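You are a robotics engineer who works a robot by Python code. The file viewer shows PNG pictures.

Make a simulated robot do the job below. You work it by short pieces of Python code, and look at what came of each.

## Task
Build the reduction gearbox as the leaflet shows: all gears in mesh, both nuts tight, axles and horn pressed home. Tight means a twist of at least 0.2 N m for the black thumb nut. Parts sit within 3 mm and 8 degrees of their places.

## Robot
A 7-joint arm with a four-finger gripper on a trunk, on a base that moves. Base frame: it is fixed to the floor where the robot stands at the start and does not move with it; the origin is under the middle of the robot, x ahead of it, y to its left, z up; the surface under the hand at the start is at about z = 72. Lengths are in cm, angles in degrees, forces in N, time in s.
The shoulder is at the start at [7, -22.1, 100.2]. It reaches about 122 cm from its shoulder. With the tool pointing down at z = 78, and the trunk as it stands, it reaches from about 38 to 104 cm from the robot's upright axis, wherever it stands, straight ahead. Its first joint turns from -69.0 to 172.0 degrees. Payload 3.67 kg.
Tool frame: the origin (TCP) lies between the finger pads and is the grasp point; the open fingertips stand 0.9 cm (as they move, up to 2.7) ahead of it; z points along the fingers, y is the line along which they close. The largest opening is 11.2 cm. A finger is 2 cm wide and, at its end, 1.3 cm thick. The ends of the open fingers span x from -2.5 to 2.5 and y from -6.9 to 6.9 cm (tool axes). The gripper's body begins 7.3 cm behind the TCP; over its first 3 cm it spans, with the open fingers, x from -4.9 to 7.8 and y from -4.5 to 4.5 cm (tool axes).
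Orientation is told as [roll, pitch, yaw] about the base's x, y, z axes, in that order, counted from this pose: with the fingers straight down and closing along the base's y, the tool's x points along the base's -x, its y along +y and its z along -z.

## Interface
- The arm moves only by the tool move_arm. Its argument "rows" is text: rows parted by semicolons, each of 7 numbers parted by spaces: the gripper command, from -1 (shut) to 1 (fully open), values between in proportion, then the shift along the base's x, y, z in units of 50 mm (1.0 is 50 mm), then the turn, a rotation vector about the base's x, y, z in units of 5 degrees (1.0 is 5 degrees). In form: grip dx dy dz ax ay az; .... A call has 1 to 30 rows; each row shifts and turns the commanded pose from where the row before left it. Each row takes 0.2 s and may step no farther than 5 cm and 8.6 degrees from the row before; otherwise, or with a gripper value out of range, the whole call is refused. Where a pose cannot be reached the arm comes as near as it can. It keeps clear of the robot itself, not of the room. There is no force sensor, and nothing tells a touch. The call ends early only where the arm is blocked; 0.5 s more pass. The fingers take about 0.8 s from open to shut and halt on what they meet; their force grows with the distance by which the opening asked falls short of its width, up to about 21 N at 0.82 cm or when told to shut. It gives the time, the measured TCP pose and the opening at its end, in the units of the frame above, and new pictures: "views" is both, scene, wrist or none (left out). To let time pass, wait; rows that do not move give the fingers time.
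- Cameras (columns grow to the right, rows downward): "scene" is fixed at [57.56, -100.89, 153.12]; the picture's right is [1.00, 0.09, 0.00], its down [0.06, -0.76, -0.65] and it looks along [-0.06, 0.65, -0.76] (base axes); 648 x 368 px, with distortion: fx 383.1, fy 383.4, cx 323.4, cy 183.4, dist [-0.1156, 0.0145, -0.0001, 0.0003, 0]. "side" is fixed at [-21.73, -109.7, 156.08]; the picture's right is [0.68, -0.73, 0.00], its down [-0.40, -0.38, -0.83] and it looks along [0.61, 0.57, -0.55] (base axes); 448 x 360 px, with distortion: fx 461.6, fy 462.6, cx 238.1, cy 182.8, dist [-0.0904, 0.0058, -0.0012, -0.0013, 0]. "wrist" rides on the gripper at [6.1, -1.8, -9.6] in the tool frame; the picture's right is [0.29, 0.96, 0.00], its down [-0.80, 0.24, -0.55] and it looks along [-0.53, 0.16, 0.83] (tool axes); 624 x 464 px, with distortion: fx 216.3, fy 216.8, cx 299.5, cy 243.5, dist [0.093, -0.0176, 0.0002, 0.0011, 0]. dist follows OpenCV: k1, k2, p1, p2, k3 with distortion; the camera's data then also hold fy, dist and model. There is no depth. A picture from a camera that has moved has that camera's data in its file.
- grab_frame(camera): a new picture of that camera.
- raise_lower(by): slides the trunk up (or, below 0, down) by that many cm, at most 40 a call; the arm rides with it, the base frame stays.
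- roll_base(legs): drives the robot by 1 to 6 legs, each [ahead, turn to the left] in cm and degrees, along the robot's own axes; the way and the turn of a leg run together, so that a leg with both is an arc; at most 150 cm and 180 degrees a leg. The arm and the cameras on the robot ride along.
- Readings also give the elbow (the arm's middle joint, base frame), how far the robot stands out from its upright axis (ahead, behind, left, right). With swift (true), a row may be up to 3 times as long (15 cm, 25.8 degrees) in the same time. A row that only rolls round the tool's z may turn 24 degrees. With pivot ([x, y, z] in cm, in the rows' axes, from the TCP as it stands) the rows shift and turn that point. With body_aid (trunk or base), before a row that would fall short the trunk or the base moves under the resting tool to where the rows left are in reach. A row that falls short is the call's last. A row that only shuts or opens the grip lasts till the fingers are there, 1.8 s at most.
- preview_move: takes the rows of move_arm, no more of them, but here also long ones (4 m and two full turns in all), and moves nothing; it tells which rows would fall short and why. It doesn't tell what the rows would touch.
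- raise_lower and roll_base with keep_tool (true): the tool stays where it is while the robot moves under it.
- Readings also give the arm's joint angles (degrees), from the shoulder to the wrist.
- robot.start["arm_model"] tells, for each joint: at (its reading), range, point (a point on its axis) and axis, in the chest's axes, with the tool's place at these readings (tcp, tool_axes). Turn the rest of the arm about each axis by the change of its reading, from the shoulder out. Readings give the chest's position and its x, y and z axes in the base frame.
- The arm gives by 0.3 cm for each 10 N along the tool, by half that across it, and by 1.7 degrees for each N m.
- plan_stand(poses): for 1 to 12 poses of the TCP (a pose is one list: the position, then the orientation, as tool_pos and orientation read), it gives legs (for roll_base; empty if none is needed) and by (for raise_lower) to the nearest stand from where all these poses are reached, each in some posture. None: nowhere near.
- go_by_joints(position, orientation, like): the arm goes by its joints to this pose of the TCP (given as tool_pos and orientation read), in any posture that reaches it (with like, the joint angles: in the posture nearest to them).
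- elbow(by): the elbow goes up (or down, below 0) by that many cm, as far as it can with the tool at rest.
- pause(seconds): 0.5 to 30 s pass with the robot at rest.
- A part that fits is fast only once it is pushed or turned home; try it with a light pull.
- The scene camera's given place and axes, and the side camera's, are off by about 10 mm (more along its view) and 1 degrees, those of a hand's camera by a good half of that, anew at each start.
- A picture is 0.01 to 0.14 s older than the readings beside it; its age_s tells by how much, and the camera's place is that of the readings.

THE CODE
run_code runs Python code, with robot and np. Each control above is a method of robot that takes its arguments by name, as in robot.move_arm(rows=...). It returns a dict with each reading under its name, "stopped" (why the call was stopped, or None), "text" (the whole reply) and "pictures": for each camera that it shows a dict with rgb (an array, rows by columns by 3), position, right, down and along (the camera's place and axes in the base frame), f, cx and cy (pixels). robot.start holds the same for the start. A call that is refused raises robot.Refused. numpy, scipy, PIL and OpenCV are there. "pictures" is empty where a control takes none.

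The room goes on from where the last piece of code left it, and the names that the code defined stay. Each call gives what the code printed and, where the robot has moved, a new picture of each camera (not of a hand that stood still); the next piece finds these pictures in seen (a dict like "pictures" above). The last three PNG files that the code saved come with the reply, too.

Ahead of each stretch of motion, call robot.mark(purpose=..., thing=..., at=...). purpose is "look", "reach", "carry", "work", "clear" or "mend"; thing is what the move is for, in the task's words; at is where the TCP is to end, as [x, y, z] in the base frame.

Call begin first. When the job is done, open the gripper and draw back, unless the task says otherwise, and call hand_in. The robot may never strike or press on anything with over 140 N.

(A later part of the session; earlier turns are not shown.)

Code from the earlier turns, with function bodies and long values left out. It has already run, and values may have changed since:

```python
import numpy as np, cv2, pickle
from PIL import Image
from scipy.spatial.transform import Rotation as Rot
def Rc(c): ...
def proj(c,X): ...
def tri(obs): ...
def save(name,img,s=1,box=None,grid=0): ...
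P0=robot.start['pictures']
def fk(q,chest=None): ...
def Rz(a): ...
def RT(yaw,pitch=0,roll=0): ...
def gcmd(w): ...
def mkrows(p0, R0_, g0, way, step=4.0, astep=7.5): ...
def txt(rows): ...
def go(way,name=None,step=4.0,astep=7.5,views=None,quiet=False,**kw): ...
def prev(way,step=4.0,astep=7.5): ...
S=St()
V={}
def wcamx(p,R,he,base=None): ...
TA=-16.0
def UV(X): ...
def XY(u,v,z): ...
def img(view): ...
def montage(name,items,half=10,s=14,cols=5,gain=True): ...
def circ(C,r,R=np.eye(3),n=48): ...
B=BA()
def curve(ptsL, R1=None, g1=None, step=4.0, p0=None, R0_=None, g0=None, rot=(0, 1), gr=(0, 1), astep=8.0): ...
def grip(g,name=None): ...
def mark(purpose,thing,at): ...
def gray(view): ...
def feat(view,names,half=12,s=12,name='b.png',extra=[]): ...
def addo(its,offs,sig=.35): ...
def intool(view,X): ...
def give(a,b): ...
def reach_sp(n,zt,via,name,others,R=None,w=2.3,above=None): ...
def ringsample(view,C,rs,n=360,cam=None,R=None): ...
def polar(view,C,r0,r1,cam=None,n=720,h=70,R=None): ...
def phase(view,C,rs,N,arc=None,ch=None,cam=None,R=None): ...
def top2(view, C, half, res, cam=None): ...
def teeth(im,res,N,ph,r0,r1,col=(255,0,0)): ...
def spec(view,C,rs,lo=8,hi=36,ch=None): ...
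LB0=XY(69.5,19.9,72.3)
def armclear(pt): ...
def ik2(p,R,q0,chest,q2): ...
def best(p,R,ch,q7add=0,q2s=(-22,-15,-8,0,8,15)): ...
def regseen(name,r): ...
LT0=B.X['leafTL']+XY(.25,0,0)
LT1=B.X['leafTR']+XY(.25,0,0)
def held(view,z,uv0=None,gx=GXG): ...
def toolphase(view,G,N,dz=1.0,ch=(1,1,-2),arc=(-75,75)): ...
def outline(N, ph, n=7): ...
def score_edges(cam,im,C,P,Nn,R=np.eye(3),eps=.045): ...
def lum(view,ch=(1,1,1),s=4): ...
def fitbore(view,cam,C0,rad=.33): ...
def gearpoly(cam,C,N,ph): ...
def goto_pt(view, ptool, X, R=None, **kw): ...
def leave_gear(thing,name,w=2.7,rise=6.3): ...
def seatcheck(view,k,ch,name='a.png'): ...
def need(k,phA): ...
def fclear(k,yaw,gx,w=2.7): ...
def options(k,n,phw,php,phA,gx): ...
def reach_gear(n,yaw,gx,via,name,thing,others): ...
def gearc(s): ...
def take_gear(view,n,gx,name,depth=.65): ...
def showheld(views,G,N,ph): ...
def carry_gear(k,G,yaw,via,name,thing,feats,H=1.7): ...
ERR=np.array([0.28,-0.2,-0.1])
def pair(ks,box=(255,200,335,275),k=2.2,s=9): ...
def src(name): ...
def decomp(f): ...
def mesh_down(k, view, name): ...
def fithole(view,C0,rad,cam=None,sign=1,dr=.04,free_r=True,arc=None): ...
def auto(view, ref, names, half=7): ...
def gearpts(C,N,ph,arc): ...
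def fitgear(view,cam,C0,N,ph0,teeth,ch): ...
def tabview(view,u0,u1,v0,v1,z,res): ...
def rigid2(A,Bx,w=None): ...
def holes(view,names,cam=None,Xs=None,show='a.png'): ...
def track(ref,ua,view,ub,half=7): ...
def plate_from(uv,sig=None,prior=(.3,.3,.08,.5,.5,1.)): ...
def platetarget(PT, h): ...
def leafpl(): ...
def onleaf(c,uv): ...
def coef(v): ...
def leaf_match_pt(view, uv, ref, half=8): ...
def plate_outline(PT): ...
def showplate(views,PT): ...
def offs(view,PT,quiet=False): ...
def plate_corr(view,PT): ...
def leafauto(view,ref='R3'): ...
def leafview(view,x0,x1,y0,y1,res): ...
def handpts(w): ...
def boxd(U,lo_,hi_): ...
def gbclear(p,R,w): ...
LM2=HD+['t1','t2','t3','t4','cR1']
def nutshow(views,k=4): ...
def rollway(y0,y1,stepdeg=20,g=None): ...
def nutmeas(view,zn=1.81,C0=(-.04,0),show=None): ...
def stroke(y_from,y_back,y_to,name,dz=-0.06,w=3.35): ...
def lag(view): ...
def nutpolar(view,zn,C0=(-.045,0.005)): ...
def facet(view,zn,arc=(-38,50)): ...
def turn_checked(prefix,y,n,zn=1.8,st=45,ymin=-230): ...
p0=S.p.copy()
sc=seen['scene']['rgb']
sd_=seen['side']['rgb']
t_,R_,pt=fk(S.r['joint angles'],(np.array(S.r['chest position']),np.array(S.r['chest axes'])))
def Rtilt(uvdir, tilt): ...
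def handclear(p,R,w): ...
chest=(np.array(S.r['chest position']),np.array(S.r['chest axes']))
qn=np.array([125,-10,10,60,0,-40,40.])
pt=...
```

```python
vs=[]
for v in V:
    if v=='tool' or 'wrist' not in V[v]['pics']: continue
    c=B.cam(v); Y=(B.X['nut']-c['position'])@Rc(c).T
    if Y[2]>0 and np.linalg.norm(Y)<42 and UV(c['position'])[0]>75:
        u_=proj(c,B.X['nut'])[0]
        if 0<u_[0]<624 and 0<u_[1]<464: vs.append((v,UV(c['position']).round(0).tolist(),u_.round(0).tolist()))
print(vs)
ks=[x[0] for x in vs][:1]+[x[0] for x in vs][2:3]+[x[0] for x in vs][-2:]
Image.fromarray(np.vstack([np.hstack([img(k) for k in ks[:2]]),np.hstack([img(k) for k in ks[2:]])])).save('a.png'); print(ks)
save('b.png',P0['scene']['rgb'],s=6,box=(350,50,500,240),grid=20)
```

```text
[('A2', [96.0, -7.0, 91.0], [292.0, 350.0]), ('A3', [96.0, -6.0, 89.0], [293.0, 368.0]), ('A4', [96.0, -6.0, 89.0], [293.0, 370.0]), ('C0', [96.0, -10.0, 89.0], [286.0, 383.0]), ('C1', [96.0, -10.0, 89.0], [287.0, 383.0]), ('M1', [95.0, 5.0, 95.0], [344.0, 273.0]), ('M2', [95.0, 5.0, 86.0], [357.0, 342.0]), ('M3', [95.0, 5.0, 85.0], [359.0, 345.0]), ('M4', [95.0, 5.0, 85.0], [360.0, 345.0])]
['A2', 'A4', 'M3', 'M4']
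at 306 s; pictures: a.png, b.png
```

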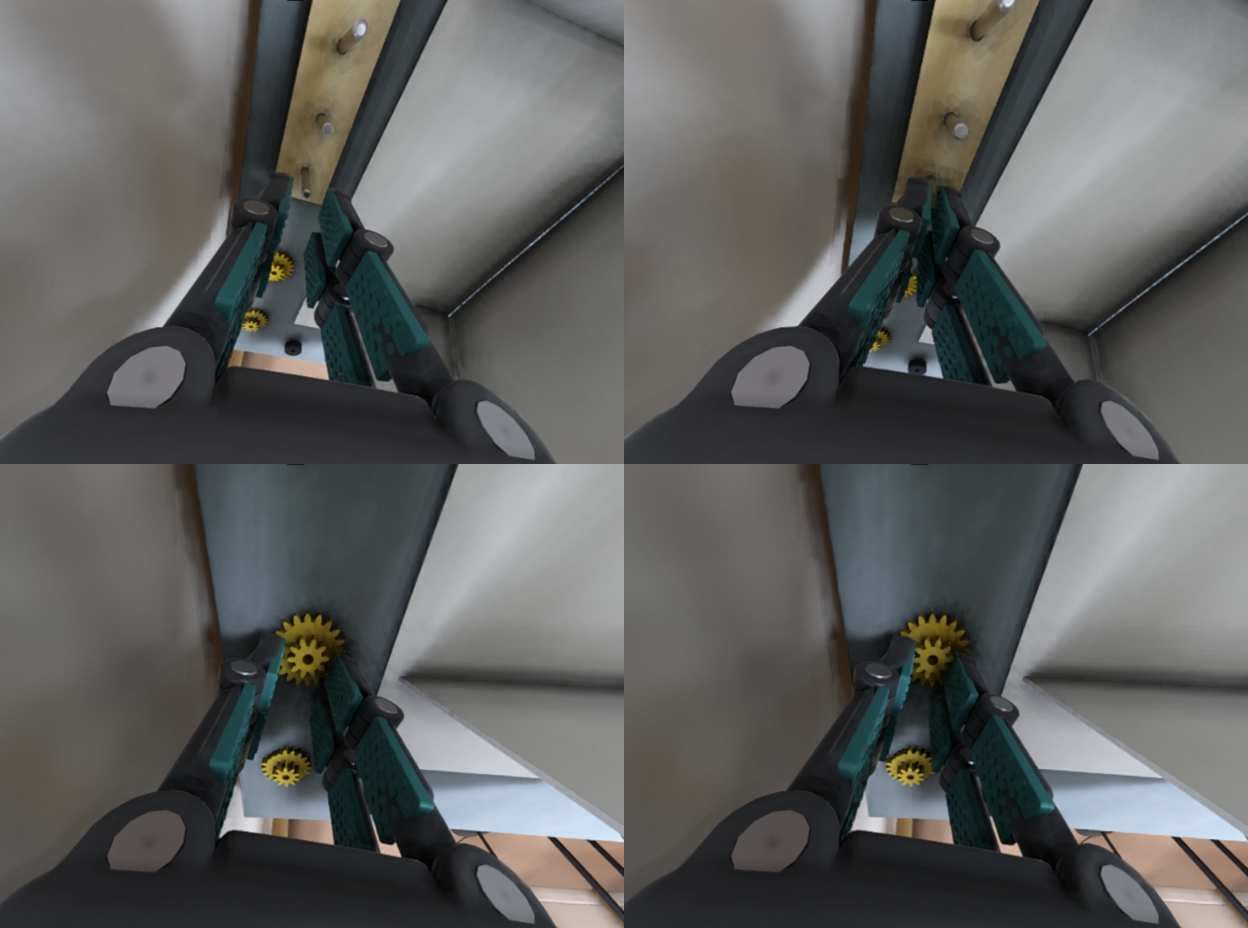

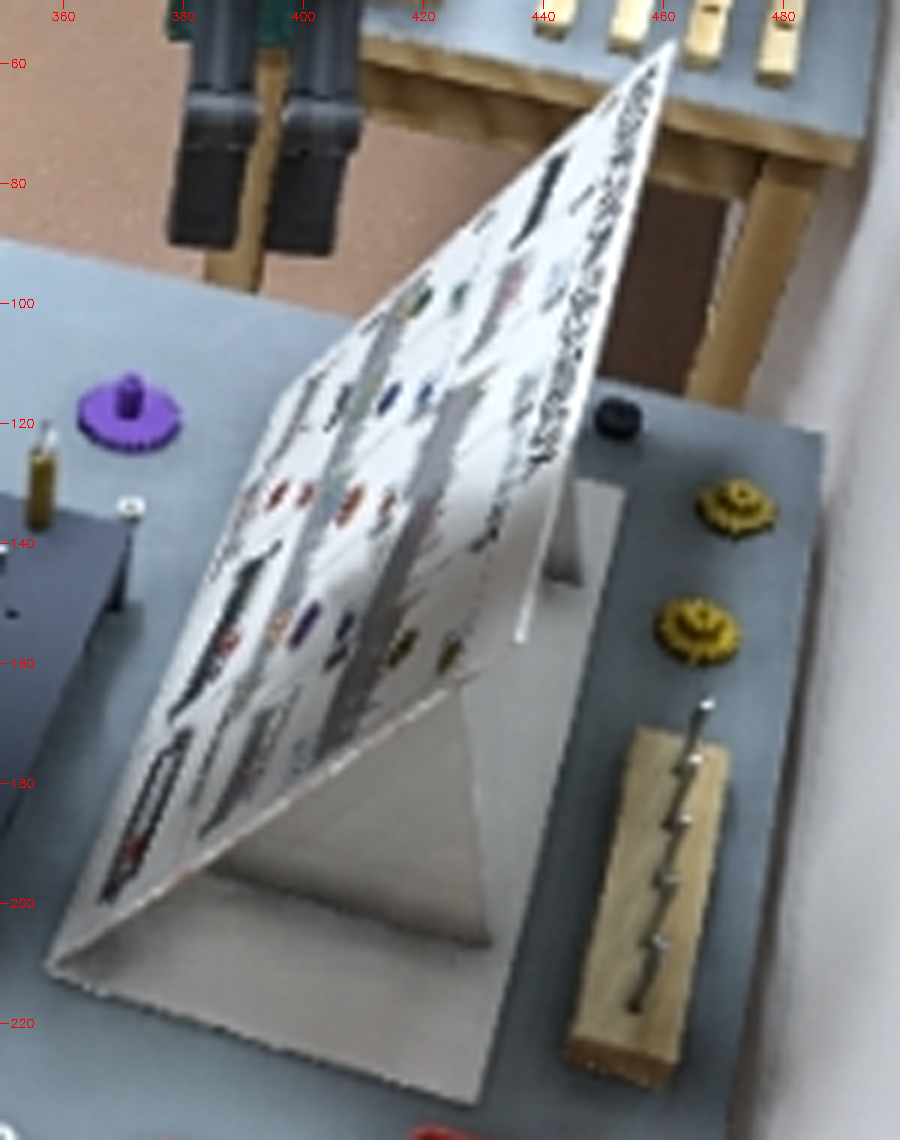

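```python
def sheetclear(p,R,w):
    P=np.vstack([handpts(w)]+[[(x,y,z)] for x in(-4.9,-2,0,4,8.5) for y in(-4.8,-2.4,0,2.4,4.8) for z in(-10,-13)]+[[(x,y,z)] for x in(-3.6,0,3.6) for y in(-3.6,0,3.6) for z in(-16,-19)])@R.T+p
    U=P@Rz(-TA).T; q=U-[69.5,0,72.3]; s=q[:,0]*.5+q[:,2]*.866; n=q[:,0]*.866-q[:,2]*.5
    return round(np.sqrt(np.maximum(np.maximum(-s,s-30.4),0)**2+np.maximum(np.abs(n-.2)-.3,0)**2+np.maximum(np.maximum(U[:,1]-19.9,-22.3-U[:,1]),0)**2).min(),1), round(P[:,2].min()-71.85,2)
RN=Rtilt(125,20); TIPN=np.array([1.6,0,2.65])
pg=np.array([*B.X['nut'][:2],71.85+.62])-RN@TIPN; print(UV(pg),sheetclear(pg,RN,3.8))
p1=S.p+[0,0,3.5]; mid=XY(74,28.5,86.5)
way=[(p1,None,None,1.8)]+curve([XY(61.5,-12,90.5),XY(63,14,90.5),mid],p0=p1,R1=RN,g1=gcmd(3.9),step=3.6,rot=(0.0,0.92),astep=8.4)
R_=S.R; cl=[]
for w in way:
    R_=R_ if w[1] is None else w[1]; cl.append((float(sheetclear(w[0]+ERR,R_,3.8)[0]),float(min(gbclear(w[0]+ERR,R_,3.8)))))
print(len(way),cl)
print([sheetclear(mid+(pg+[0,0,2.5]-mid)*s,RN,3.9) for s in np.linspace(0,1,6)])
r=prev([(w[0],w[1],None) for w in way]+[(pg+[0,0,2.5],None,None),(pg,None,None)])
```

```text
[87.99697415 24.3221697  75.50741767] (np.float64(4.0), np.float64(0.36))
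19 [(10.7, 2.9), (11.4, 3.2), (11.6, 4.5), (11.5, 5.4), (11.2, 5.4), (11.1, 5.3), (11.0, 5.2), (10.9, 5.1), (10.8, 5.6), (10.8, 6.2), (10.6, 7.0), (10.3, 8.8), (9.9, 11.1), (9.0, 13.1), (7.5, 15.0), (5.4, 16.9), (4.2, 19.1), (5.0, 21.0), (4.8, 23.2)]
[(np.float64(5.1), np.float64(11.35)), (np.float64(3.2), np.float64(9.65)), (np.float64(3.2), np.float64(7.95)), (np.float64(1.8), np.float64(6.26)), (np.float64(1.9), np.float64(4.56)), (np.float64(2.8), np.float64(2.86))]
every row is in reach
at 306 s; pictures: scene, wrist, side
```

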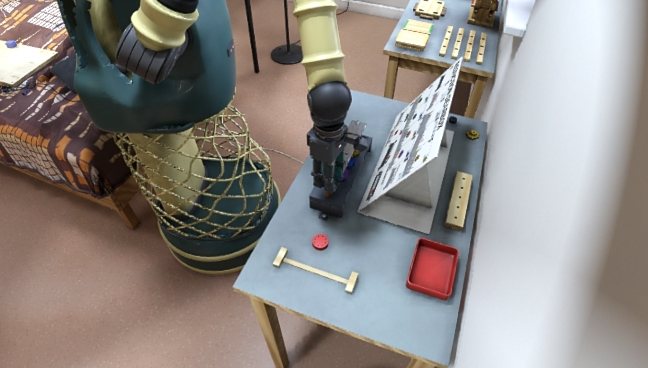

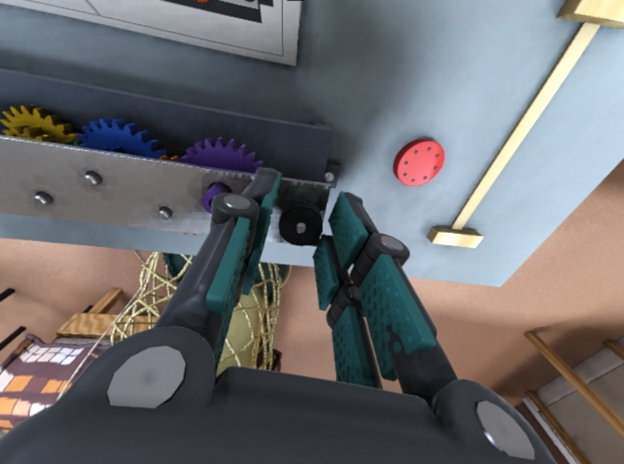

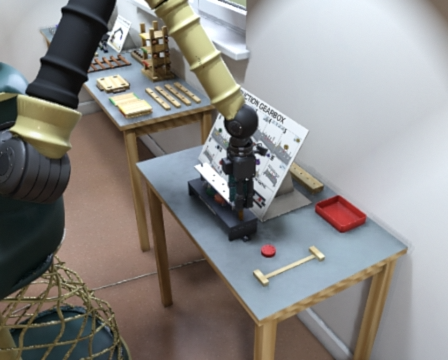

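```python
mid=XY(77,30.5,84.5)
way=[(p1,None,None,1.8)]+curve([XY(61.5,-12,90.5),XY(63,16,90.5),mid],p0=p1,R1=RN,g1=gcmd(3.9),step=3.6,rot=(0.0,0.9),astep=8.4)
R_=S.R; cl=[]
for w in way:
    R_=R_ if w[1] is None else w[1]; cl.append(float(sheetclear(w[0]+ERR,R_,3.8)[0]))
print(cl)
mark('reach','black thumb nut',pg)
r=go(way,'T1')
def armnow(r=None):
    r=S.r if r is None else r; ch=(np.array(r['chest position']),np.array(r['chest axes'])); t_,R_,pt=fk(r['joint angles'],ch); return round(armclear(pt),1),UV(pt[5]).round(1),UV(pt[3]).round(1)
print(armnow())
its=feat('T1',['nut','yB','stFL'])
```

```text
[10.7, 11.5, 11.7, 11.5, 11.2, 11.2, 11.1, 11.0, 11.0, 10.9, 10.7, 10.3, 9.6, 8.2, 5.9, 4.4, 5.1, 4.7, 6.0]
t 310.1 pos [82.78, 7.9, 84.11] ori [-0.3, -19.7, -70.8] open 3.77 q [126.7, -13.8, 26.4, 78.3, -39.3, -58.5, 122.0] chest [0.04, -0.02, 106.1] stopped None
   err [ 0.36 -0.19 -0.39] [0.19 0.36 0.1 ]
(np.float64(17.4), array([ 73.1,  36.6, 105. ]), array([ 49.5,   5.8, 133.4]))
at 310 s; pictures: scene, wrist, side, b.png
```

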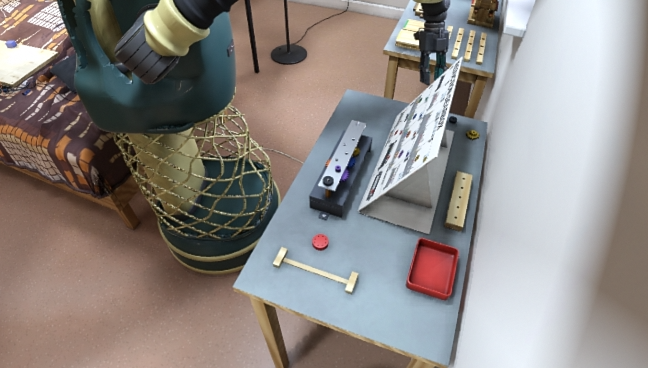

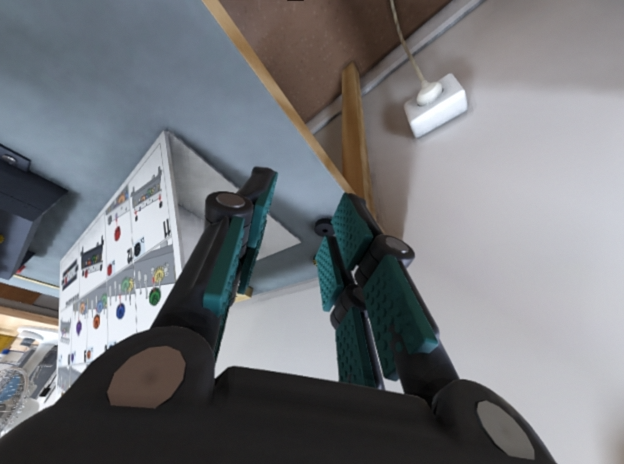

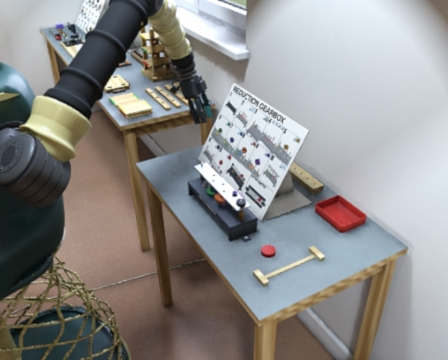

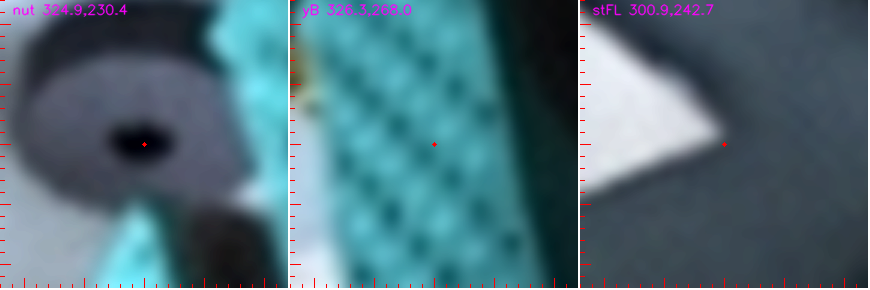

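```python
addo(its,[(-.2,-.1),None,(0.1,-1.0)]); B.extra.append(lambda s:[(s.X['nut'][2]-s.X['nut1'][2])/.02]); B.solve(verbose=False); print(UV(B.X['nut']).round(2),B.sd['nut'].round(2))
def simik(q,ch,poses):
    q=np.array(q,float); out=[]
    for p,R in poses:
        for it in range(20):
            t_,R_,pt=fk(q,ch); e=np.r_[p-t_,Rot.from_matrix(R@R_.T).as_rotvec()*30]
            J=np.zeros((6,7))
            for j in range(7):
                q2=q.copy(); q2[j]+=.01; t2,R2,_=fk(q2,ch); J[:,j]=np.r_[t2-t_,Rot.from_matrix(R2@R_.T).as_rotvec()*30]/.01
            q=q+np.linalg.pinv(J)@e*.7
        out.append((q.round(0),round(armclear(fk(q,ch)[2]),1)))
    return out
pg=np.array([*B.X['nut'][:2],71.85+.62])-RN@TIPN
pc=pg-np.array([.36,-.19,-.3])+[0,0,2.2]
way=curve([XY(86,28.8,80.3),pc],step=2.6)
ch=(np.array(S.r['chest position']),np.array(S.r['chest axes']))
sim=simik(S.r['joint angles'],ch,[(w[0]+ERR,RN) for w in way]+[(pg,RN)])
for w,s_ in zip(way+[(pg-ERR,)],sim): print(UV(w[0]+ERR).round(1),sheetclear(w[0]+ERR,RN,3.9),s_)
if min(s_[1] for s_ in sim)>3:
    go(way,'T2'); print(armnow()); its=feat('T2',['nut','stFL','yB'])
```

```text
[87.66 24.78 73.22] [0.04 0.07 0.06]
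[79.5 30.7 83.7] (np.float64(6.8), np.float64(8.56)) (array([125., -14.,  26.,  75., -40., -60., 121.]), np.float64(16.4))
[81.6 30.7 83. ] (np.float64(6.6), np.float64(7.8)) (array([122., -14.,  25.,  71., -40., -60., 119.]), np.float64(14.8))
[83.6 30.4 82.1] (np.float64(6.2), np.float64(6.94)) (array([120., -13.,  24.,  68., -40., -61., 118.]), np.float64(13.1))
[85.5 29.6 81.1] (np.float64(6.0), np.float64(5.9)) (array([118., -13.,  24.,  66., -41., -61., 116.]), np.float64(11.3))
[86.6 28.1 79.8] (np.float64(5.0), np.float64(4.66)) (array([117., -12.,  23.,  66., -41., -60., 116.]), np.float64(9.2))
[87.3 26.2 78.8] (np.float64(3.7), np.float64(3.65)) (array([117., -10.,  22.,  67., -42., -59., 115.]), np.float64(7.1))
[87.9 24.3 77.9] (np.float64(2.8), np.float64(2.76)) (array([117.,  -9.,  21.,  69., -43., -57., 115.]), np.float64(5.1))
[88.  24.3 75.5] (np.float64(3.9), np.float64(0.36)) (array([115., -10.,  21.,  68., -43., -56., 116.]), np.float64(4.3))
t 312.0 pos [91.14, -0.78, 77.97] ori [-0.1, -19.6, -70.8] open 3.77 q [117.1, -9.1, 21.2, 68.6, -42.3, -57.1, 114.9] chest [0.05, -0.08, 106.15] stopped None
   err [ 0.21 -0.07 -0.04] [0.35 0.22 0.17]
(np.float64(5.0), array([83.6, 30.4, 98.7]), array([ 55.5,   2.8, 126.4]))
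at 312 s; pictures: scene, wrist, side, b.png
```

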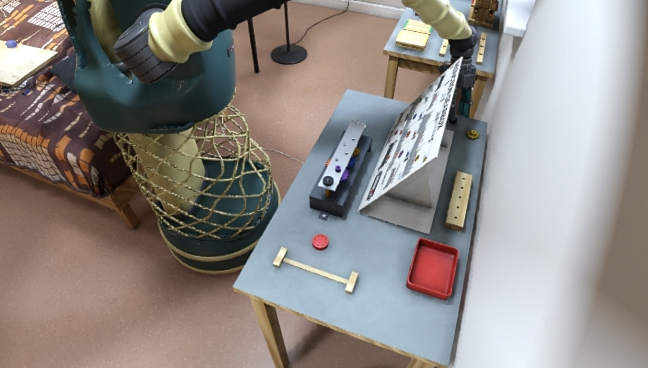

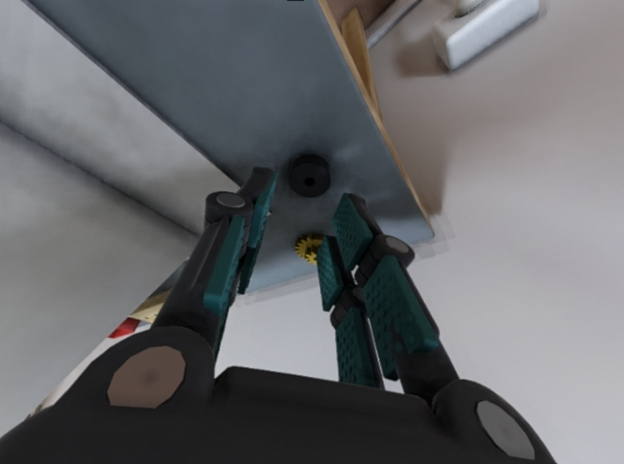

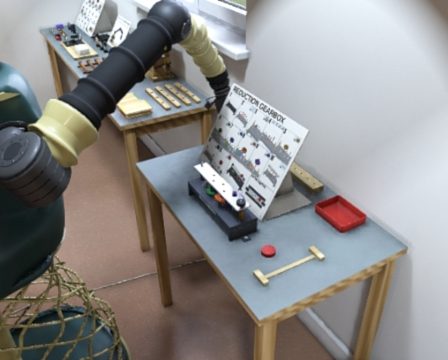

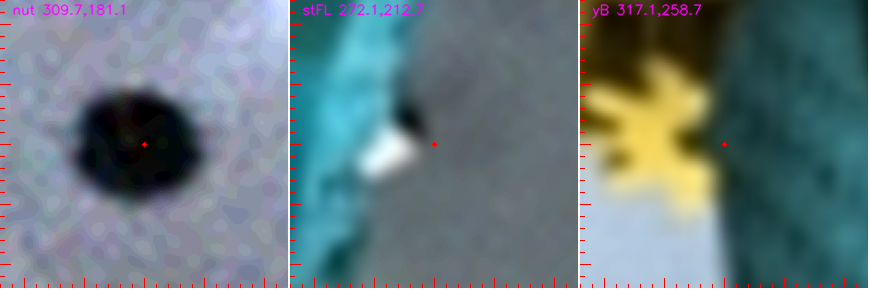

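```python
addo(its[:1],[(-.55,0.1)]); B.solve(verbose=False); print(UV(B.X['nut']).round(2),B.sd['nut'].round(2),B.dv['T2'].round(2))
p,Rm=B.pose('T2'); pg=np.array([*B.X['nut'][:2],B.X['nut'][2]-1.4+.66])-Rm@TIPN
go([(S.p+(pg-p),None,gcmd(3.4),0.8),(None,None,None)],'T3a')
c=B.cam('T3a'); C,rr,sc=fitbore('T3a',c,B.X['nut']); B.add('nut','T3a',proj(c,C)[0],.3); B.solve(verbose=False)
p,Rm=B.pose('T3a'); print('tip point',(p+Rm@TIPN-B.X['nut']).round(2),'lowest',sheetclear(p,Rm,2.6),armnow())
grip(-1,'T3')
def fitbore_t(view,Ct,Rm,rad=.33):
    # bore of a held part whose axis is upright in the world; Ct in tool; returns tool coordinates
    cam=wcamx(np.zeros(3),Rm,B.he); C,rr,sc=fithole(view,Rm@Ct,rad,cam=cam,free_r=False); return Rm.T@C,sc
GT=intool('T3a',B.X['nut']); print(GT.round(3),fitbore_t('T3a',GT,Rm),fitbore_t('T3',GT,Rm))
ims=[]
for v in['T3a','T3']:
    a=img(v)[165:245,268:348].astype(float); a=255*(np.clip(a/110,0,1)**.6); ims.append(cv2.resize(a.astype(np.uint8),None,fx=8,fy=8,interpolation=cv2.INTER_CUBIC))
Image.fromarray(np.hstack(ims)).save('a.png')
```

```text
[87.66 24.77 73.22] [0.04 0.05 0.06] [ 0.01  0.01 -0.    0.   -0.   -0.  ]
t 313.6 pos [91.42, -0.94, 75.51] ori [-0.3, -19.5, -70.7] open 3.39 q [115.1, -9.6, 20.2, 67.4, -42.2, -56.1, 114.9] chest [0.05, -0.08, 106.15] stopped None
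   err [ 0.35 -0.1  -0.08] [0.38 0.43 0.2 ]
tip point [ 0.1  -0.02 -0.79] lowest (np.float64(4.1), np.float64(0.32)) (np.float64(4.1), array([83.9, 30.3, 96.3]), array([ 56. ,   3.3, 124.7]))
t 314.1 pos [91.45, -1.07, 75.41] ori [-0.4, -19.7, -70.9] open 2.61 q [115.2, -9.6, 20.2, 67.6, -42.2, -56.0, 115.0] chest [0.06, -0.09, 106.15] stopped None
[ 1.38  -0.089  1.889] (array([ 1.37889561, -0.08889279,  1.88950422]), np.float64(0.84)) (array([1.35404736, 0.00415123, 1.89784777]), np.float64(0.73))
at 314 s; pictures: scene, wrist, side, a.png
```

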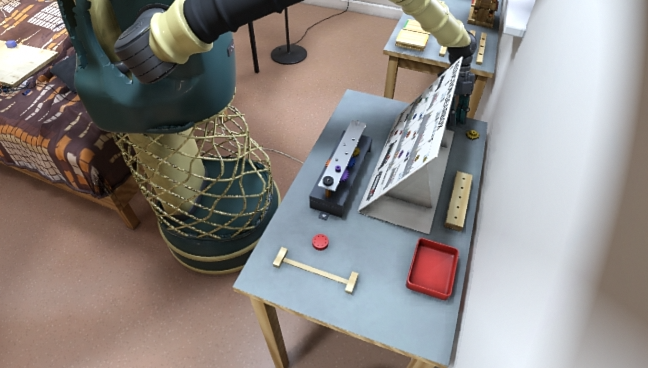

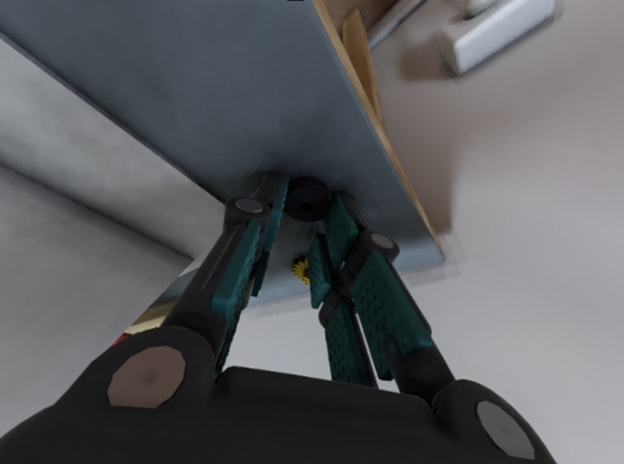

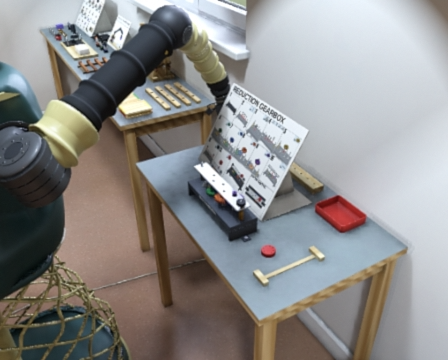

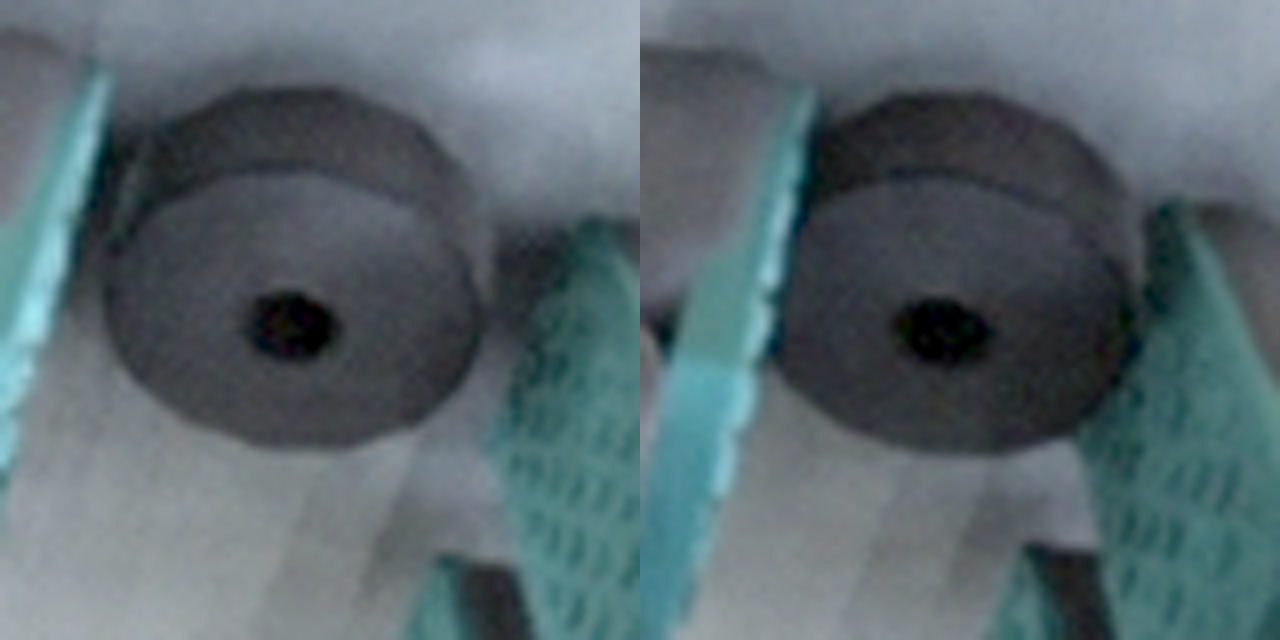

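```python
GT=fitbore_t('T3',GT,Rm)[0]; RN_act=Rm.copy(); AX=Rm.T@np.array([0,0,-1.]); GTB=GT+AX*1.4; print(GT,AX)
pc=B.X['studL']+[0,0,.5]-Rm@GTB-np.array([.3,-.15,-.1]); p1=S.p+[0,0,1.8]
way=[(p1,None,None,1.0)]+curve([XY(86,28.8,80.3),XY(77,30,85),XY(64,15,89),pc+[0,0,1.2]],p0=p1,step=3.3)+[(pc,None,None,1.2)]
ch=(np.array(S.r['chest position']),np.array(S.r['chest axes']))
sim=simik(S.r['joint angles'],ch,[(w[0]+ERR,RN) for w in way])
print([(float(sheetclear(w[0]+ERR,RN,2.6)[0]),float(s_[1]),float(min(gbclear(w[0]+ERR,RN,2.6)))) for w,s_ in zip(way,sim)],sim[-1][0])
mark('carry','black thumb nut',pc+[0,0,-1.7])
go(way,'T4')
its=feat('T4',['hub','t1','t2','t3','t4','studL','studR','cL2','cR2','cR1'])
```

```text
[1.35404736 0.00415123 1.89784777] [0.33584948 0.00522831 0.94190116]
[(3.2, 4.7, 26.5), (4.2, 7.6, 27.9), (5.5, 10.4, 28.9), (5.8, 12.9, 28.3), (6.4, 15.2, 27.2), (6.1, 17.0, 26.0), (5.0, 18.1, 24.2), (4.7, 18.9, 22.2), (4.5, 19.6, 20.2), (4.4, 20.4, 18.1), (5.8, 21.2, 15.5), (7.3, 22.2, 13.0), (8.5, 23.1, 10.5), (9.4, 23.9, 8.0), (9.9, 24.7, 6.1), (10.3, 25.1, 4.8), (10.4, 25.2, 3.7), (10.3, 25.2, 3.6), (9.7, 24.7, 2.4)] [152.  -2.  14. 127. -50. -34. 129.]
t 318.5 pos [59.59, -17.71, 87.64] ori [-0.4, -19.8, -70.9] open 2.61 q [151.4, -0.7, 14.5, 126.5, -50.4, -34.6, 128.4] chest [0.18, 0.13, 106.16] stopped None
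   err [ 0.27 -0.14 -0.14] [ 0.07  0.42 -0.04]
at 318 s; pictures: scene, wrist, side, b.png
```

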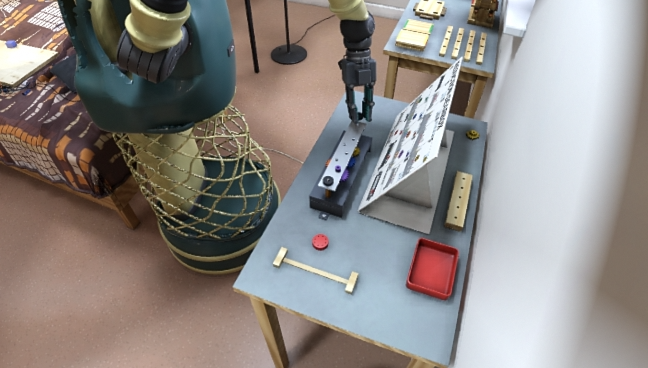

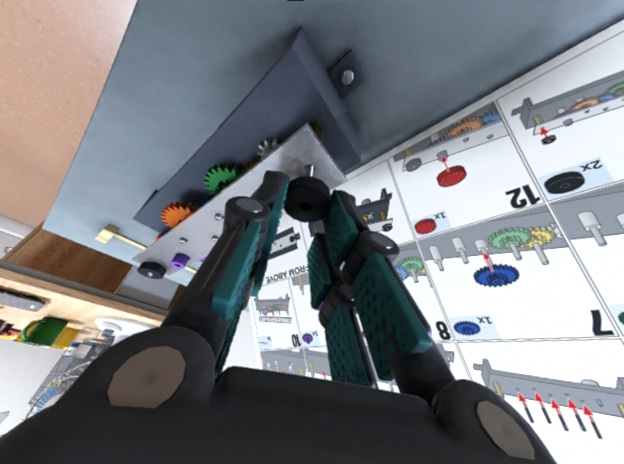

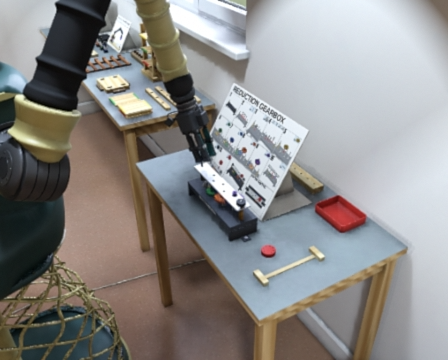

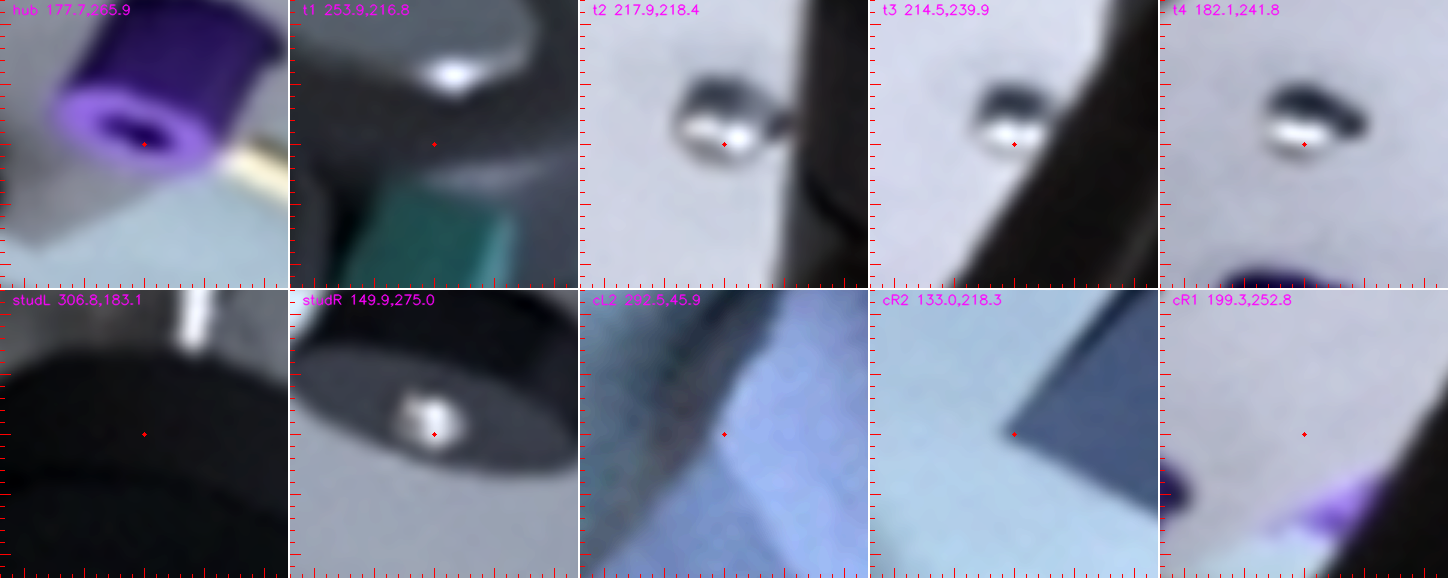

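```python
def leafreg(view,poly,prefix,refs=('O3','O5','O7','Q3','Q9','P3','N9','Q1','R3'),nmax=30):
    c=B.cam(view); mask=np.zeros((464,624),np.uint8); cv2.fillPoly(mask,[np.array(poly)],255)
    pts=cv2.goodFeaturesToTrack(gray(view).astype(np.float32),nmax,.02,18,mask=mask,blockSize=7)[:,0]; names=[]; sh=[]
    for i,uv_ in enumerate(pts):
        ms={r_:leaf_match_pt(view,uv_,r_) for r_ in refs}; ms={k:m for k,m in ms.items() if m is not None}
        if len(ms)>=2:
            n='lf%s%d'%(prefix,i); B.X[n]=onleaf(c,uv_)[0]; B.add(n,view,uv_,.3); names.append(n)
            for k,m in ms.items(): B.add(n,k,m[0],.4); sh.append(m[1])
    B.solve(verbose=False); print(len(names),'points, median shift',np.median(sh,0).round(2),B.dv[view].round(3)); return names
addo(its,[None,None,None,None,None,None,None,None,(-1.1,-.2),None],sig=.4)
LFT=leafreg('T4',[[400,160],[610,50],[612,440],[560,430],[465,360],[440,280],[420,230]],'T')
p,Rm=B.pose('T4'); GT2,sc=fitbore_t('T4',GT,Rm); print(GT,GT2,sc)
def nutoff(view,G):
    p,Rm=B.pose(view); W=p+Rm@(G+AX*1.4); e=B.X['studL']-W; print(view,'stud - nut bottom (world)',e.round(3),'tilt',np.degrees((Rm@AX)[:2]).round(2)); return e
e=nutoff('T4',GT2)
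c=B.cam('T4'); X=B.X['studL']; W=p+Rm@GT2
montage('a.png',[('raw','T4',(306,192)),('fit','T4',(306,192),[proj(c,circ([X[0],X[1],81.95],.3)),proj(c,circ(X,.3)),proj(c,circ(W,.33)),proj(c,circ(W,1.33)),proj(c,circ(W-[0,0,1.0],1.33))])],half=36,s=10)
```

```text
18 points, median shift [ 0.62 -0.2 ] [ 0.03   0.022 -0.041  0.006  0.01   0.107]
[1.35404736 0.00415123 1.89784777] [1.35101101 0.00530037 1.89893113] 0.81
T4 stud - nut bottom (world) [-0.125 -0.033 -0.511] tilt [-0.07 -0.2 ]
at 318 s; pictures: a.png
```

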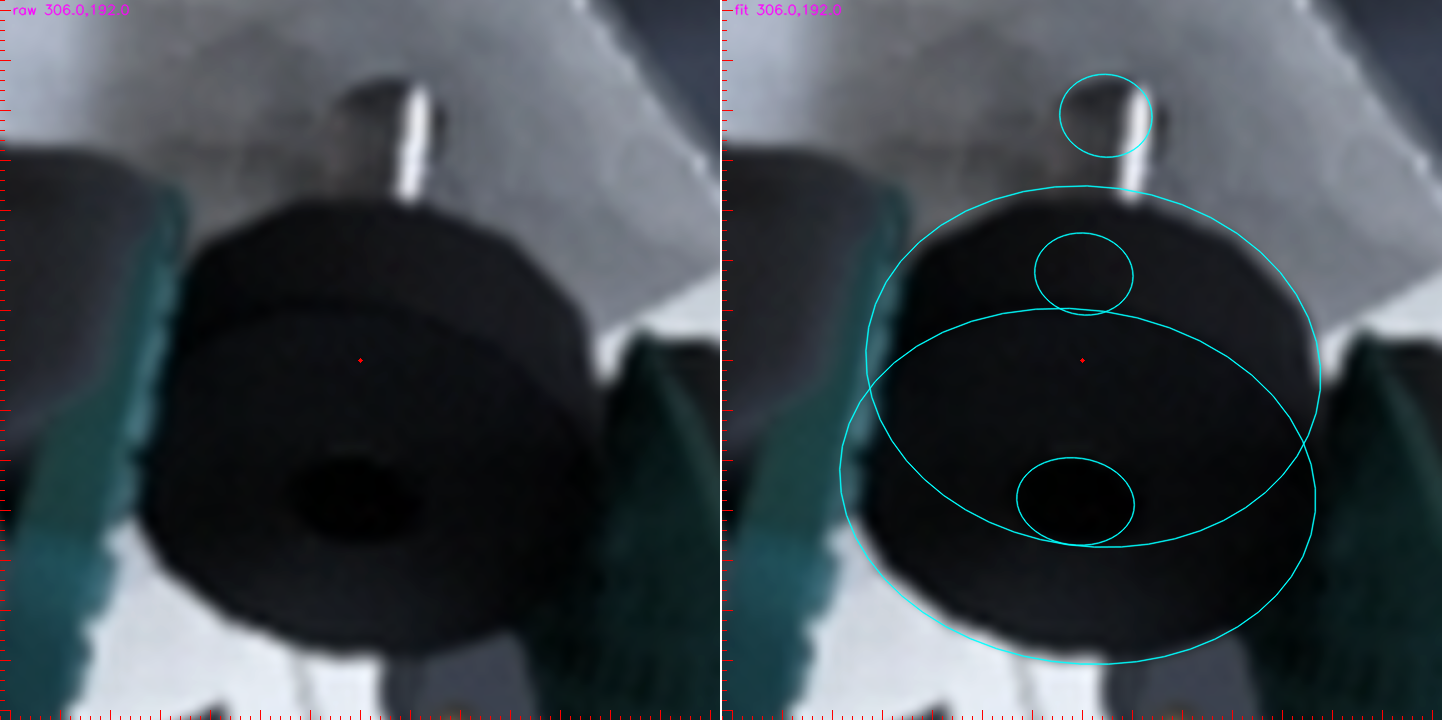

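```python
def leafauto2(view,ref,names):
    ca=B.cam(ref); cb=B.cam(view); res=[]
    for n in names:
        ua=[o for o in B.obs if o[0]==n and o[1]==ref]
        if not ua: continue
        m=leaf_match_pt(ref,ua[0][2],view)
        if m is not None: B.add(n,view,m[0],.25); res.append(m[1])
    B.solve(verbose=False); print(len(res),'leaf matches',np.median(res,0).round(2),B.dv[view].round(2))
go([(S.p+[e[0],e[1],e[2]+.17],None,None,.2),(None,None,None)],'T5')
leafauto2('T5','T4',LFT); e=nutoff('T5',GT2)
if np.hypot(*e[:2])<0.075:
    go([(S.p+[e[0]*.7,e[1]*.7,-0.1],None,None,.2),(S.p+[e[0]*.7,e[1]*.7,e[2]-.35],None,None,.15)],'T6')
    leafauto2('T6','T4',LFT); e=nutoff('T6',GT2); print(give('T6','T5'),fitbore_t('T6',GT2,Rm))
```

```text
t 319.2 pos [59.59, -17.86, 87.4] ori [-0.4, -19.7, -70.9] open 2.61 q [151.1, -1.1, 14.3, 126.6, -50.6, -33.9, 128.7] chest [0.12, -0.05, 106.07] stopped None
   err [ 0.4  -0.25 -0.04] [ 0.16  0.45 -0.04]
18 leaf matches [-1.29  0.58] [ 0.    0.05 -0.01  0.01  0.    0.04]
T5 stud - nut bottom (world) [-0.029  0.012 -0.103] tilt [-0.04 -0.06]
t 320.2 pos [59.41, -17.67, 87.02] ori [-0.4, -19.5, -70.9] open 2.61 q [150.9, -1.3, 14.2, 126.9, -50.8, -33.4, 129.2] chest [0.07, -0.05, 106.09] stopped None
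   err [ 0.24 -0.07  0.04] [ 0.35  0.52 -0.04]
17 leaf matches [-0.24 -0.84] [ 0.01 -0.01  0.05 -0.05 -0.04  0.03]
T6 stud - nut bottom (world) [ 0.159 -0.041  0.14 ] tilt [-0.02 -0.03]
[-0.17  0.04  0.21] (array([1.35552651, 0.01926014, 1.89719606]), np.float64(0.79))
at 320 s; pictures: scene, wrist, side
```

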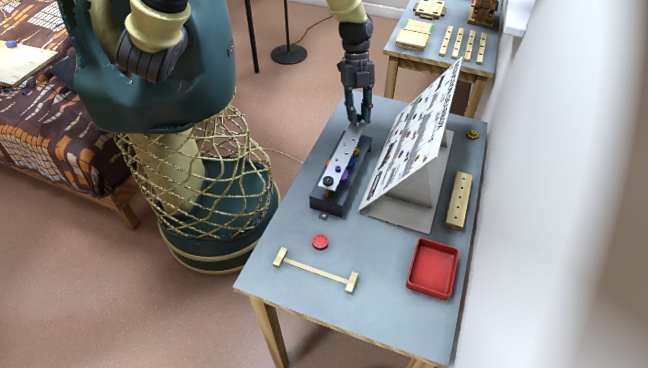

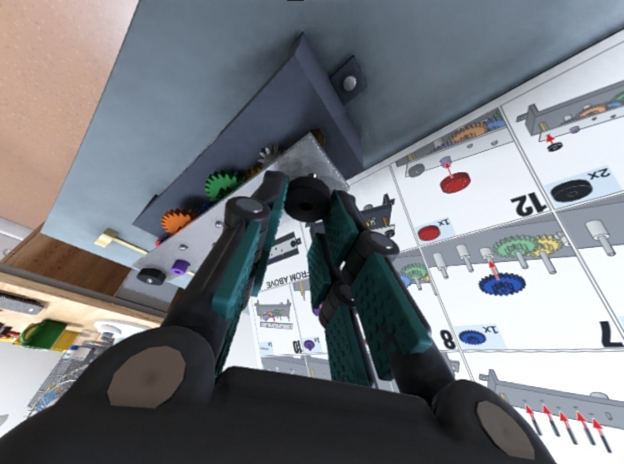

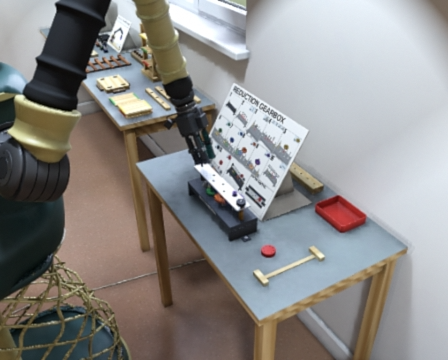

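```python
go([(S.p+[e[0]*.8,e[1]*.8,0.05],None,None,.2),(None,None,None),(S.p+[e[0]*.8,e[1]*.8,-.12],None,None,.1)],'T7')
leafauto2('T7','T4',LFT); e=nutoff('T7',GT2); print(give('T7','T5'),fitbore_t('T7',GT2,Rm))
```

```text
t 321.3 pos [59.54, -17.58, 86.69] ori [-0.4, -19.6, -70.9] open 2.61 q [150.6, -1.5, 14.0, 126.7, -50.9, -33.2, 129.3] chest [0.13, -0.04, 106.06] stopped None
   err [ 0.24  0.05 -0.17] [ 0.26  0.49 -0.04]
17 leaf matches [0.29 0.03] [ 0.01 -0.01 -0.01 -0.01  0.01  0.  ]
T7 stud - nut bottom (world) [0.029 0.003 0.506] tilt [-0.03 -0.08]
[-0.17  0.03 -0.04] (array([1.35446893, 0.03885344, 1.89742155]), np.float64(0.75))
at 321 s; pictures: scene, wrist, side
```

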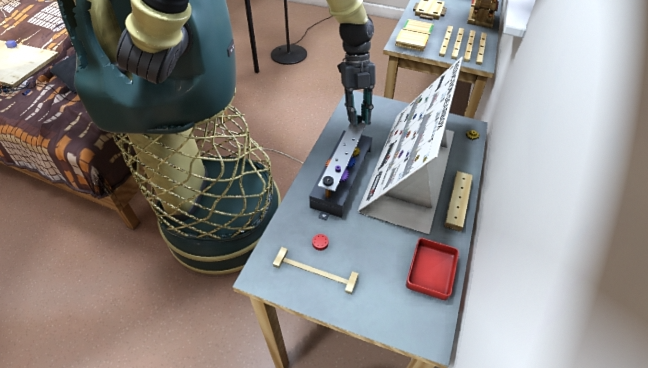

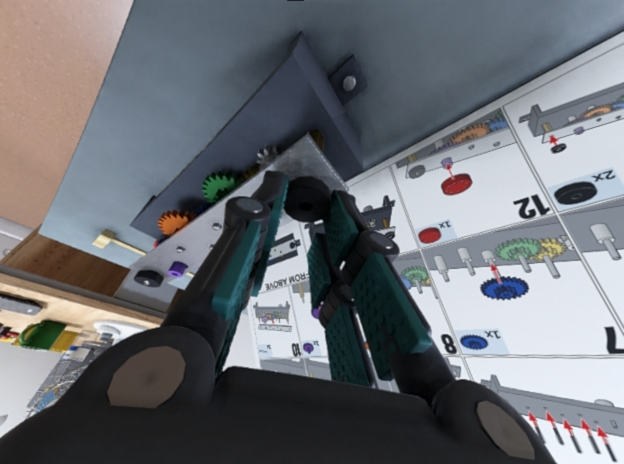

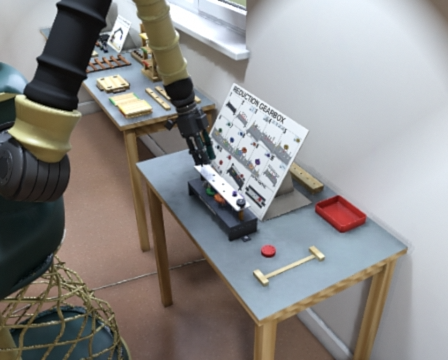

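```python
go([(S.p+[0,0,-(1.22-e[2])],None,None,.18)],'T8')
leafauto2('T8','T4',LFT); e=nutoff('T8',GT2); print(give('T8','T5'),fitbore_t('T8',GT2,Rm))
pv=B.X['studL']+[0,0,.17+1.78]-np.array([.27,-.12,-.05])-RT(-71)@np.array([-.04,0,0])*0
ch=(np.array(S.r['chest position']),np.array(S.r['chest axes']))
ys=list(range(-71,190,20)); ys=ys+ys[::-1][1:]+list(range(-91,-260,-20))
sim=simik(S.r['joint angles'],ch,[(pv,RT(y_)) for y_ in ys])
for y_,s_ in list(zip(ys,sim))[::2]: print(y_,s_,sheetclear(pv,RT(y_),3.4)[0])
```

```text
t 322.3 pos [59.45, -17.69, 86.04] ori [-0.4, -19.7, -70.9] open 2.61 q [149.9, -2.1, 13.8, 126.7, -51.4, -32.5, 130.0] chest [0.1, -0.06, 106.04] stopped None
   err [ 0.15 -0.06 -0.11] [ 0.16  0.45 -0.04]
16 leaf matches [ 0.19 -0.35] [ 0.05 -0.01 -0.01 -0.03 -0.01 -0.01]
T8 stud - nut bottom (world) [0.015 0.004 1.143] tilt [-0.01 -0.18]
[-0.15  0.03  0.03] (array([1.31948488, 0.0640731 , 1.90980887]), np.float64(0.55))
-71 (array([147.,  17.,  18., 126., -46., -34., 118.]), np.float64(21.0)) 8.8
-31 (array([144.,  25.,  24., 126., -57., -41.,  87.]), np.float64(21.0)) 9.4
9 (array([140.,  32.,  30., 126., -64., -48.,  53.]), np.float64(21.0)) 9.1
49 (array([136.,  36.,  36., 126., -69., -54.,  16.]), np.float64(21.0)) 8.9
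89 (array([133.,  40.,  41., 126., -72., -58., -22.]), np.float64(21.0)) 9.1
129 (array([130.,  42.,  45., 126., -74., -62., -61.]), np.float64(21.0)) 8.9
169 (array([ 127.,   44.,   48.,  126.,  -76.,  -64., -100.]), np.float64(21.0)) 9.7
169 (array([ 127.,   44.,   48.,  126.,  -76.,  -64., -100.]), np.float64(21.0)) 9.7
129 (array([129.,  42.,  45., 126., -74., -62., -61.]), np.float64(21.0)) 8.9
89 (array([132.,  40.,  41., 126., -72., -58., -22.]), np.float64(21.0)) 9.1
49 (array([135.,  37.,  37., 126., -70., -54.,  16.]), np.float64(21.0)) 8.9
9 (array([139.,  33.,  32., 126., -66., -50.,  54.]), np.float64(21.0)) 9.1
-31 (array([142.,  27.,  26., 126., -60., -44.,  89.]), np.float64(21.0)) 9.4
-71 (array([146.,  20.,  20., 126., -51., -37., 122.]), np.float64(21.0)) 8.8
-111 (array([148.,  12.,  15., 126., -37., -31., 151.]), np.float64(21.0)) 9.3
-151 (array([150.,   5.,  10., 126., -21., -27., 176.]), np.float64(21.0)) 8.8
-191 (array([151.,  -2.,   6., 126.,  -3., -25., 200.]), np.float64(21.0)) 9.7
-231 (array([151.,  -8.,   2., 126.,  15., -26., 223.]), np.float64(21.0)) 8.9
at 322 s; pictures: scene, wrist, side
```

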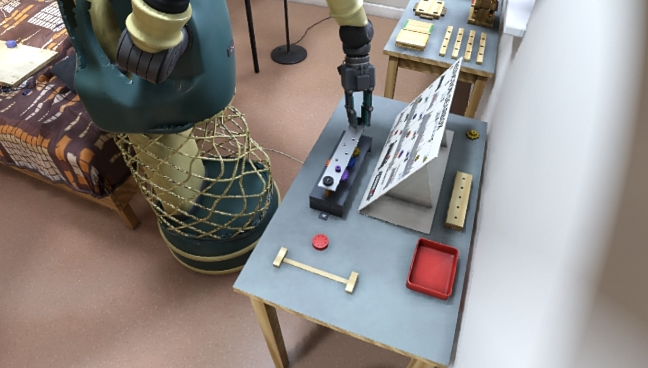

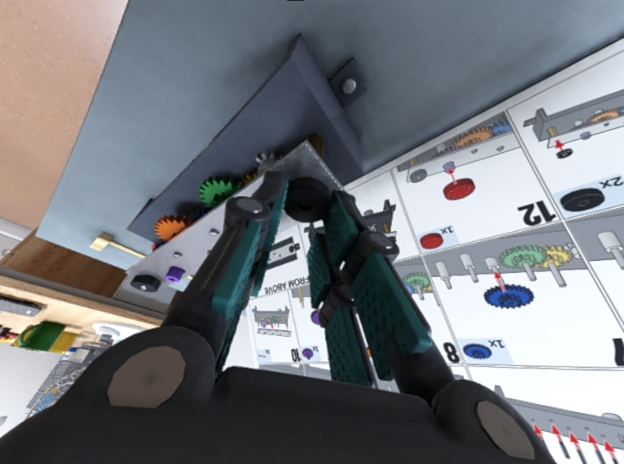

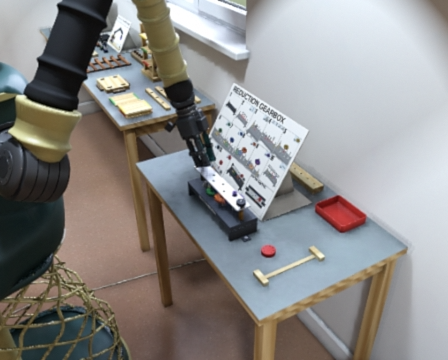

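```python
mark('reach','black thumb nut',pv+[.27,-.12,0])
go([(None,None,gcmd(3.6)),(None,None,None),(pv,RT(-71),None,.6,5.5)],'U1')
print(intool('U1',B.X['studL']).round(3)); nutmeas('U1',zn=1.78)
for y0,y1 in [(235,-150),(245,-170),(260,-190)]:
    way=[(None,RT(y_),None) for y_ in list(np.linspace(-71,y0,5))[1:]+list(np.linspace(y0,y1,12))[1:]]
    rows,_,_,_=mkrows(S.p,S.R,S.g,way,100,100)
    try: print(y0,y1,robot.preview_move(rows=txt(rows))['text'])
    except Exception as ex_: print(y0,y1,ex_)
nutshow(['U1'])
```

```text
t 324.9 pos [59.47, -17.18, 85.25] ori [-0.2, 0.2, -70.7] open 3.6 q [146.2, 17.6, 18.0, 125.1, -46.2, -34.5, 117.6] chest [0.1, -0.08, 106.06] stopped None
   err [ 0.34 -0.18 -0.29] [0.12 0.25 0.3 ]
[ 0.062 -0.045  1.805]
U1 facet phase 27.5 score 1.00 bore [-0.018 -0.002] stud px [298.22 227.2 ] stud above nut top -0.05 opening 3.6
235 -150 every row is in reach
245 -170 every row is in reach
260 -190 would fall short: row 4, 5 (row 4: joint 7 at its end (1 is at the shoulder); short by 0.0 cm and 16.0 degrees; another posture of the arm reaches the last pose; with body_aid the robot looks for a place from which the rows are in reach)
at 325 s; pictures: scene, wrist, side, a.png
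```

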